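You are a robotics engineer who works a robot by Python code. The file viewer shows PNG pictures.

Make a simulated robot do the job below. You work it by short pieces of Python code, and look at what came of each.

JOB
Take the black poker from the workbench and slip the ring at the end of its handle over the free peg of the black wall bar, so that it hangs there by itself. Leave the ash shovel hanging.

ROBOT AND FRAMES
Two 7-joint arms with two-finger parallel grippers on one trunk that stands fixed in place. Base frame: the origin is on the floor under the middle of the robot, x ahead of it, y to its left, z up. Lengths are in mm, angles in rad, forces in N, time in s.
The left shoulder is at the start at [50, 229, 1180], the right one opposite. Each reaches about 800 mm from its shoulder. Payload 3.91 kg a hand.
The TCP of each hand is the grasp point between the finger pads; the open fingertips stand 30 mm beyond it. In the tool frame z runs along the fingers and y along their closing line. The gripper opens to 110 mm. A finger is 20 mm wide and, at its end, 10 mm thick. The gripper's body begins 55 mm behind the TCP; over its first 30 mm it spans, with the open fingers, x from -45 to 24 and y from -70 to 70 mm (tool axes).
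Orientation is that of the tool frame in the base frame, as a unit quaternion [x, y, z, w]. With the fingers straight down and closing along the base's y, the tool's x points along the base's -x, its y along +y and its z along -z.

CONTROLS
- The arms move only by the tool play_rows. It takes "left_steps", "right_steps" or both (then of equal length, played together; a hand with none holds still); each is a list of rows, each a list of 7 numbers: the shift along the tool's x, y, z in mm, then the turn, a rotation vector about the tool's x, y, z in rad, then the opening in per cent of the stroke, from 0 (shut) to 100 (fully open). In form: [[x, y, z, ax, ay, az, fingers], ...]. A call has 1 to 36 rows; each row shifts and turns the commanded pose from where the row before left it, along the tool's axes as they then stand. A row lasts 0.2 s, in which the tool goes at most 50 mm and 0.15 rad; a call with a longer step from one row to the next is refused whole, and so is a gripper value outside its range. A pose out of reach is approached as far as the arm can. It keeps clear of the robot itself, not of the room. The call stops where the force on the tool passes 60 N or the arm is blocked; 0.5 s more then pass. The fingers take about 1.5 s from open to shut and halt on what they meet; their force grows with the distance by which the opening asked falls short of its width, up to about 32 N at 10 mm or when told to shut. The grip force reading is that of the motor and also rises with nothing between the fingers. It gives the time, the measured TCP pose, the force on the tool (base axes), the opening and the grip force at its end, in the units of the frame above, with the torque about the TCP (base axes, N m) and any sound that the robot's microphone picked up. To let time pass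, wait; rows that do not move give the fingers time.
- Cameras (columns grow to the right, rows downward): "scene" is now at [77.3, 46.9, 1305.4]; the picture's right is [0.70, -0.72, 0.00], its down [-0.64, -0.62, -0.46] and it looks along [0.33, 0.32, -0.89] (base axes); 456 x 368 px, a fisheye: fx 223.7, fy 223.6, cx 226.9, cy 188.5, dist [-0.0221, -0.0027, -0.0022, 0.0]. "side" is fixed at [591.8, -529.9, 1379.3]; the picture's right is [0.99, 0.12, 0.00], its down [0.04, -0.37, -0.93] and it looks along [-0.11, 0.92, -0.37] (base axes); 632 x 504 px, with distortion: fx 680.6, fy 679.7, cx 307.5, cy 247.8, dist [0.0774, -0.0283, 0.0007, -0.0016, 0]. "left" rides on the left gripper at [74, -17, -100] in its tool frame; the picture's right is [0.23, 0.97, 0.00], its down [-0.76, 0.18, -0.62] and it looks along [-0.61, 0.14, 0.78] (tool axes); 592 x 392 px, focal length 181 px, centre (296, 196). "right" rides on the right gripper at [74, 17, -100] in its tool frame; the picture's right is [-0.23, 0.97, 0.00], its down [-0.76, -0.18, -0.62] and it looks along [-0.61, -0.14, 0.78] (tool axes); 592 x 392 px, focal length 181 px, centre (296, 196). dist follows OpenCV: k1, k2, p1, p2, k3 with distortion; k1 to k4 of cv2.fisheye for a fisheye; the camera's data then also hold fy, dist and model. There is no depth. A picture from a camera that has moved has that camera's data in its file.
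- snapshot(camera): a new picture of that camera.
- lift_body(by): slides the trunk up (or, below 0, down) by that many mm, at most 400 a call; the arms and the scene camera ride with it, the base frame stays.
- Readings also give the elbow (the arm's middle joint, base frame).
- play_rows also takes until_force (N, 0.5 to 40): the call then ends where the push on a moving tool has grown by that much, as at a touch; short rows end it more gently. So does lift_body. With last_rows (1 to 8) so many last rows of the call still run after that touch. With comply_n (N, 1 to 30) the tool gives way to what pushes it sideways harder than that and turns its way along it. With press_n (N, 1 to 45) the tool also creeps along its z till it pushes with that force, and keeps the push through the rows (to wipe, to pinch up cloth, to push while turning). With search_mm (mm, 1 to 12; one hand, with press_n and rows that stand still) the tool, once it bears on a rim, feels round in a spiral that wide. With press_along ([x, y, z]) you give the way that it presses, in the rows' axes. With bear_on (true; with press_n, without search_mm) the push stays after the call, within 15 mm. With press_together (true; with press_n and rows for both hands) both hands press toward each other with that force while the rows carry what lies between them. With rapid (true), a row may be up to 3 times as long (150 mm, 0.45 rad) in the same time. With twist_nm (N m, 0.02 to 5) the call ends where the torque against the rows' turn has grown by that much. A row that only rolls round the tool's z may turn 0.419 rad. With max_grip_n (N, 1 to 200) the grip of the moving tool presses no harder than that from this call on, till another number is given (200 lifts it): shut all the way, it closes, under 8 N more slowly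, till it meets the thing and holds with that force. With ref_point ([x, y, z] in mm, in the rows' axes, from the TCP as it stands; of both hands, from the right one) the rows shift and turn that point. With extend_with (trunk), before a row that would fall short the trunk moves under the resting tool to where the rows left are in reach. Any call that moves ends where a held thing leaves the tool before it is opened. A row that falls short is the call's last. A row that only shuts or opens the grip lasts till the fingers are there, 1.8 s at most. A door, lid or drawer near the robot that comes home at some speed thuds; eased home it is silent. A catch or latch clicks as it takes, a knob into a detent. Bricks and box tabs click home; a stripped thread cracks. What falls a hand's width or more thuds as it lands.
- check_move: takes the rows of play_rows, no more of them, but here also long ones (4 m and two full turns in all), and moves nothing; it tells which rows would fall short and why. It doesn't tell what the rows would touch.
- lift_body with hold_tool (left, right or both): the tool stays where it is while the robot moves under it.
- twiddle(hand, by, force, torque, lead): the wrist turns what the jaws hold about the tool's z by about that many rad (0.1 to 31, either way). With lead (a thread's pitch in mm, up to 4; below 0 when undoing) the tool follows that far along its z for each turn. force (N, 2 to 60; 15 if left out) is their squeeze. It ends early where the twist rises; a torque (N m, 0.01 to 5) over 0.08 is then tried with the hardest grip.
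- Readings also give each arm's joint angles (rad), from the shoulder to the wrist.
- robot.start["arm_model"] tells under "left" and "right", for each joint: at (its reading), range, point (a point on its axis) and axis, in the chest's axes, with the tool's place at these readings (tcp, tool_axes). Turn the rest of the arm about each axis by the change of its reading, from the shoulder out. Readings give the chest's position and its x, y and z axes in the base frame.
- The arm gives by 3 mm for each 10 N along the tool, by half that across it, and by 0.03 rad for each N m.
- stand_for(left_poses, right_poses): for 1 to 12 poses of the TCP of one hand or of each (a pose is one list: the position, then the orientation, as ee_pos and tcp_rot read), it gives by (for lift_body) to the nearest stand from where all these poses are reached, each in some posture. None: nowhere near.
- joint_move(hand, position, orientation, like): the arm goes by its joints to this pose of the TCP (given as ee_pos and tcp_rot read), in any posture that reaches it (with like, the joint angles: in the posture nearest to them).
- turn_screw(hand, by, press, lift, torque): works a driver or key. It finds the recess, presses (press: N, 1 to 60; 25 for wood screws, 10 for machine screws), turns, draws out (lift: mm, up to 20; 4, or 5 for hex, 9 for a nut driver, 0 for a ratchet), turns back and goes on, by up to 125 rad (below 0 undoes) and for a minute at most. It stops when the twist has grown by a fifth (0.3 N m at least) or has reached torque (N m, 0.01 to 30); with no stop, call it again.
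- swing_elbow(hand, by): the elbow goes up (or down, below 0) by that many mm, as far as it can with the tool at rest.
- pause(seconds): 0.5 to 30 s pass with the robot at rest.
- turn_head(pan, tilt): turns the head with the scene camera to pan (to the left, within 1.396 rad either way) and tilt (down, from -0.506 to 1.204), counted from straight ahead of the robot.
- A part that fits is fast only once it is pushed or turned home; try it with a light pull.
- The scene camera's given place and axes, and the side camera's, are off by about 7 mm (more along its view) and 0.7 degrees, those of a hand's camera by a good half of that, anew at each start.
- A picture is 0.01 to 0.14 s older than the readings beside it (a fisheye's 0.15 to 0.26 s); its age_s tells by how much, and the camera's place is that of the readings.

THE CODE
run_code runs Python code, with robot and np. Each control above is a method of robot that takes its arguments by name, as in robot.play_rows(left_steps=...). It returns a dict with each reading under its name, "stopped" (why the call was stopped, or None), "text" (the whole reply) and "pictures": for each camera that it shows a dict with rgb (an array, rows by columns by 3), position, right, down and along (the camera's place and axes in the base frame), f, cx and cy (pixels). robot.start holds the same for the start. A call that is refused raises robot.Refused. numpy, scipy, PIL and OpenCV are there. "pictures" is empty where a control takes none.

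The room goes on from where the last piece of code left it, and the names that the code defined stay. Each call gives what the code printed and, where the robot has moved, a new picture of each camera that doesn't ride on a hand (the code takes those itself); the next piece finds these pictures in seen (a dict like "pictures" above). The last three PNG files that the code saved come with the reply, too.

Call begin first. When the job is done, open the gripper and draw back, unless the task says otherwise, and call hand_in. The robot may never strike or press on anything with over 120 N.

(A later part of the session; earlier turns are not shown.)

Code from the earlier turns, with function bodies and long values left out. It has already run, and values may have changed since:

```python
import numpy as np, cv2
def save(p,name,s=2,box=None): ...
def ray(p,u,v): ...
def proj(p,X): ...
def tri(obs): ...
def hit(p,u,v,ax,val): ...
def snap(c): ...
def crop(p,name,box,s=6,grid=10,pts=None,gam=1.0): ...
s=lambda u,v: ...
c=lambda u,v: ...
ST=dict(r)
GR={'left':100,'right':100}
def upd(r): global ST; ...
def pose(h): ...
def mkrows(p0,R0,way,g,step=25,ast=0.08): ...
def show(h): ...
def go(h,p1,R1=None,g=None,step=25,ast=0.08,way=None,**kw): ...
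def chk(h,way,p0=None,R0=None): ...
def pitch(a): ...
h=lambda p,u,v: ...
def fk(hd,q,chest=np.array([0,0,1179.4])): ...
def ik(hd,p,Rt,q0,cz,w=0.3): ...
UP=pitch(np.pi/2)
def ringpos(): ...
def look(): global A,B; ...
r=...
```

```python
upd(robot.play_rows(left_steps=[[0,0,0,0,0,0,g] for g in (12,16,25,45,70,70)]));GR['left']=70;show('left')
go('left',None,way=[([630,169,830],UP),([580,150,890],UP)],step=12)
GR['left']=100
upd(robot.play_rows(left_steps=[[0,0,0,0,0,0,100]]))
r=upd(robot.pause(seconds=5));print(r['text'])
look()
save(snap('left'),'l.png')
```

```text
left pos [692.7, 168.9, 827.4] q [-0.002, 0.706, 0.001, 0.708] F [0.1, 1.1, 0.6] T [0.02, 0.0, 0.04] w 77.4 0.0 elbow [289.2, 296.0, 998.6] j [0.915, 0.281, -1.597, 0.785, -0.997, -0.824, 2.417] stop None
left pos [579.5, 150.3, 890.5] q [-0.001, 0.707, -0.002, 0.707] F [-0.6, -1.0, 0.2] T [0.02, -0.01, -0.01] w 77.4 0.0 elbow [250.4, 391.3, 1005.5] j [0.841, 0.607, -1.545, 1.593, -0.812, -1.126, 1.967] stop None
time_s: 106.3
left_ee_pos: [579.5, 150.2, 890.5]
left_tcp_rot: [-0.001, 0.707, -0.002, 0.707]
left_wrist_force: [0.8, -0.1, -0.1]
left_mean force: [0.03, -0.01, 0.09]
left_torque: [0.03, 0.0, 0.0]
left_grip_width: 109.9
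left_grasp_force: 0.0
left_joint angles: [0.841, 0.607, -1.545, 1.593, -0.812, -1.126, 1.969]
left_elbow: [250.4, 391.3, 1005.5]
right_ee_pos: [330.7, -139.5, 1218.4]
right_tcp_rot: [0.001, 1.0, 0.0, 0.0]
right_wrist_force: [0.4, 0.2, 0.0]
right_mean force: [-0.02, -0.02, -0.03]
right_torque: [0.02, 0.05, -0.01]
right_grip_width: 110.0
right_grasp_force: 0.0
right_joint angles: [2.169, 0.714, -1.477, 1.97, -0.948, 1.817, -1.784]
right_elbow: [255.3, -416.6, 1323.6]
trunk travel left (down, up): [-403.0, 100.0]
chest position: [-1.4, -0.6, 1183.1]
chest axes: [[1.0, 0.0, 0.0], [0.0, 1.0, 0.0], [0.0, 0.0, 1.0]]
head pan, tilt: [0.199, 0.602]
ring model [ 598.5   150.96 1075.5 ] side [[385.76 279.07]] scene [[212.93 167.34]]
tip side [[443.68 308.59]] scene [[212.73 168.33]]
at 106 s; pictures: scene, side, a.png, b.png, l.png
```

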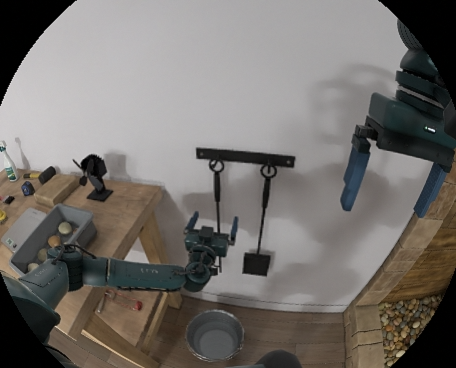

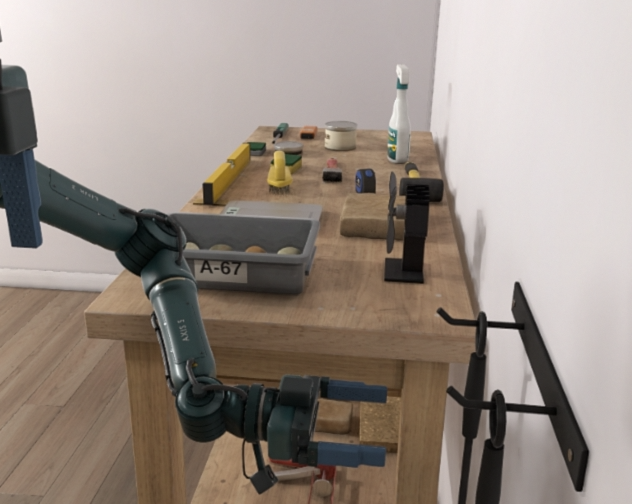

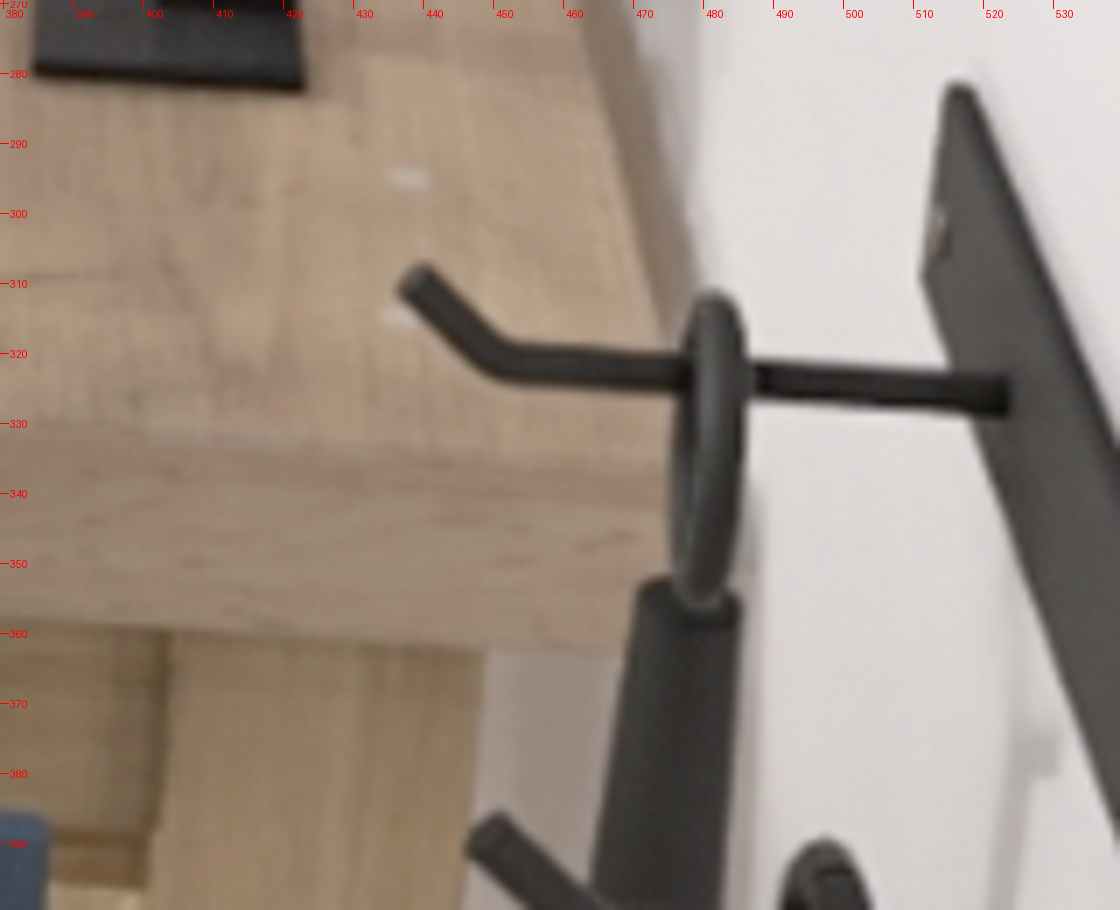

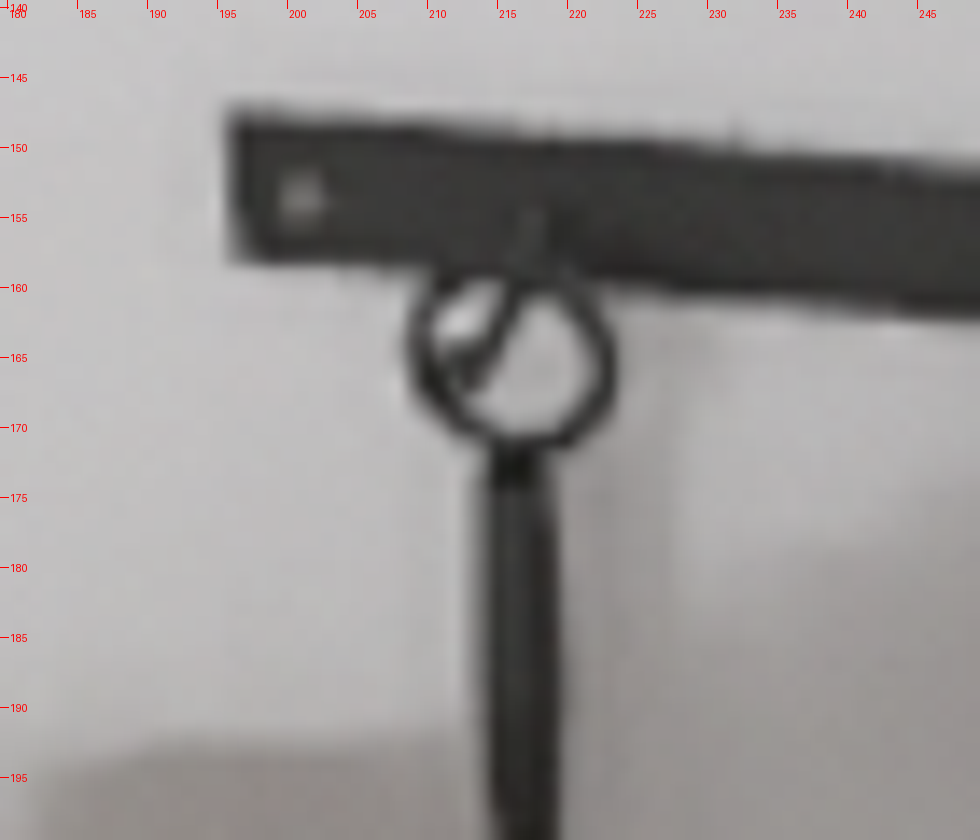

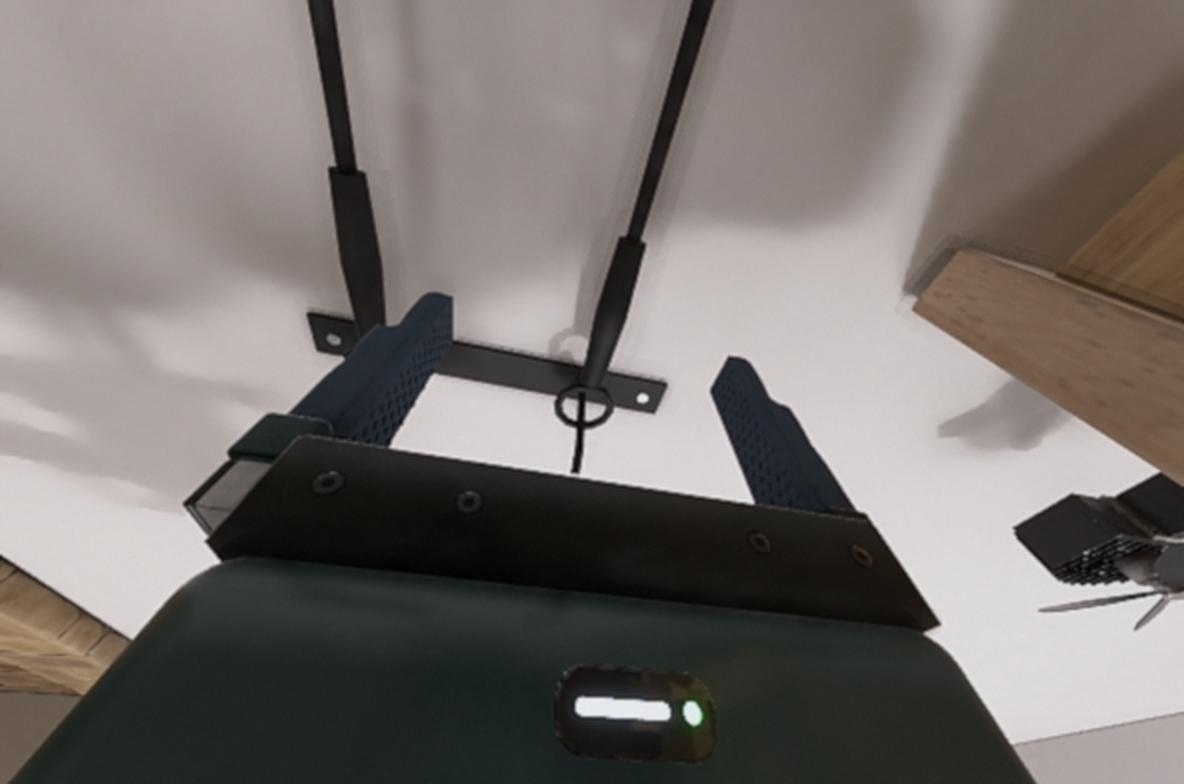

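```python
go('left',None,way=[([570,150,960],pitch(1.3)),([470,200,1060],pitch(.5))],step=20,ast=.07)
upd(robot.pause(seconds=3))
a1=snap('side');upd(robot.pause(seconds=.7));a2=snap('side')
d=np.abs(cv2.GaussianBlur(a1['rgb'].astype(np.float32),(5,5),0)-cv2.GaussianBlur(a2['rgb'].astype(np.float32),(5,5),0)).mean(2)
print(d[300:,440:520].max())
save(snap('scene'),'sc.png',3)
```

```text
left pos [472.5, 201.0, 1060.3] q [0.0, 0.969, 0.002, 0.248] F [0.5, 0.2, -0.8] T [0.03, 0.01, 0.02] w 109.9 0.0 elbow [253.4, 465.7, 1157.6] j [1.412, 0.913, -1.227, 2.11, 1.136, -1.604, 1.119] stop None
1.4752604
at 114 s; pictures: scene, side, sc.png
```

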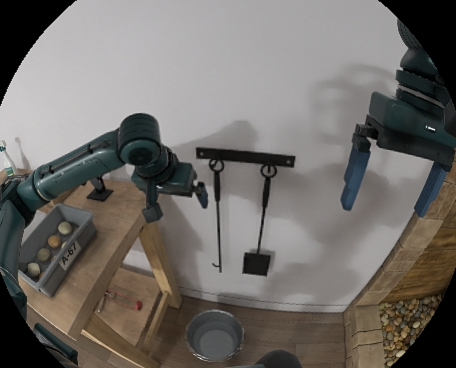

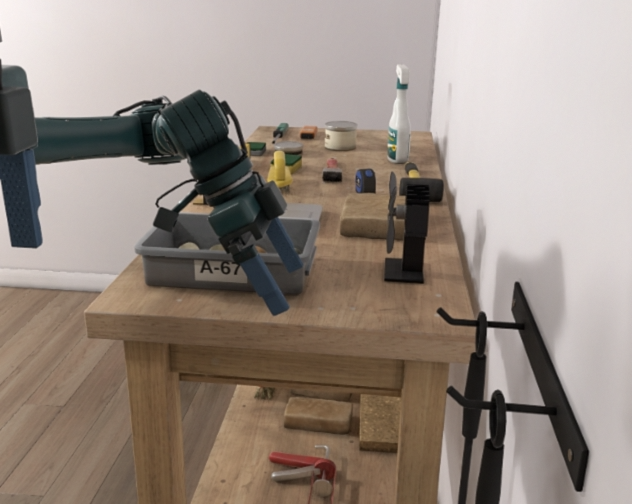

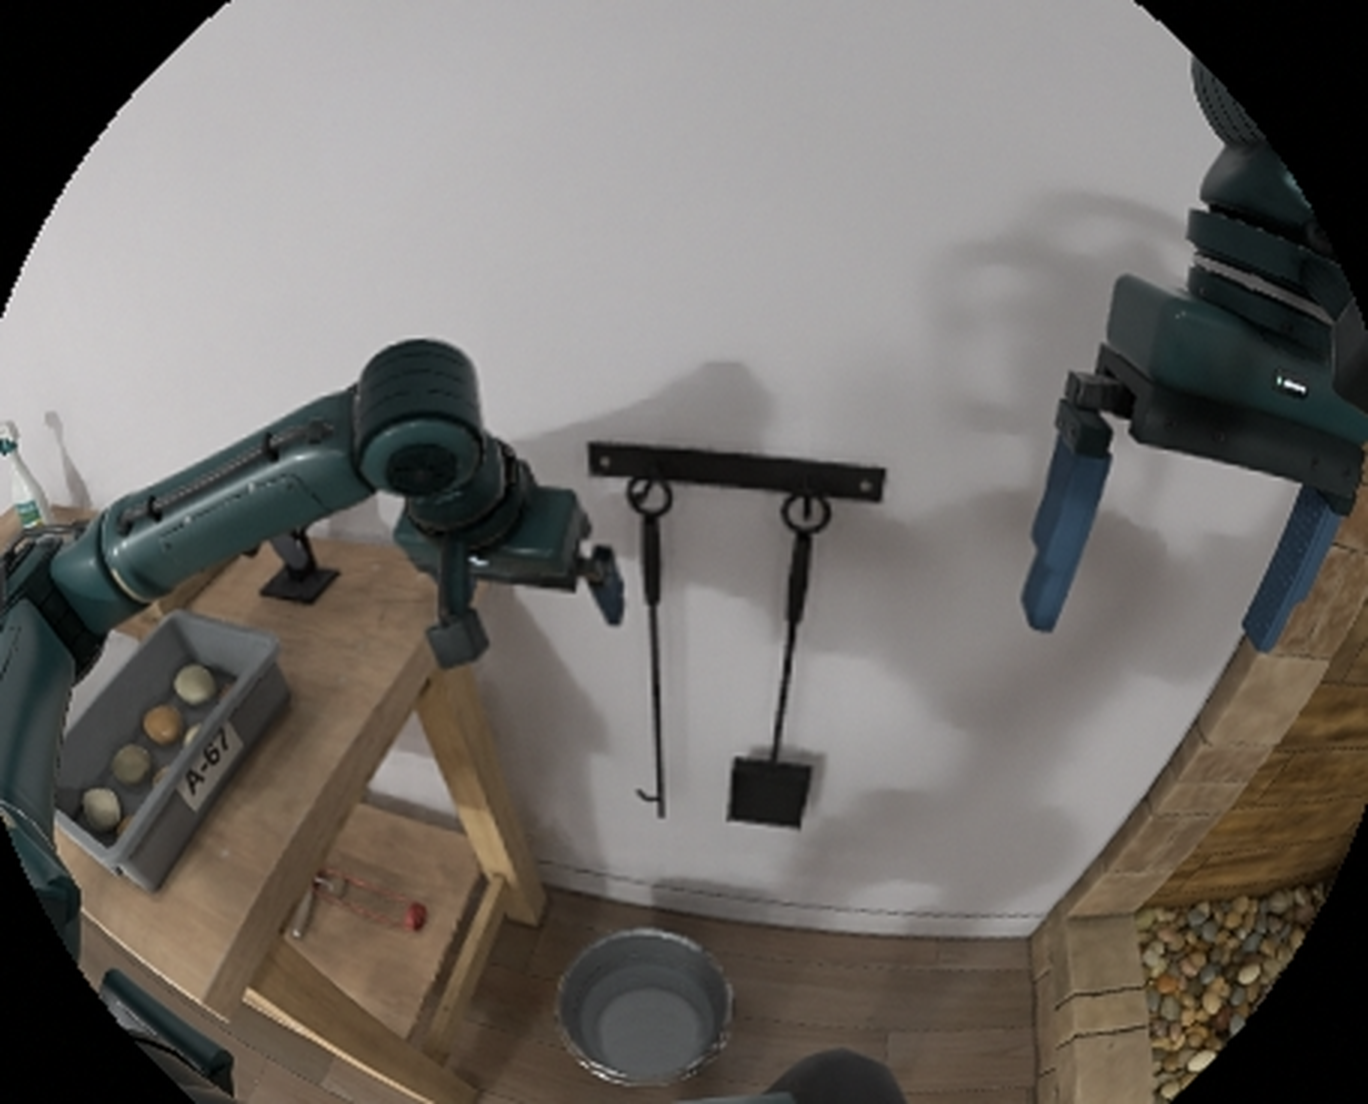

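Request:
hand_in()

```text
Handed in.
```

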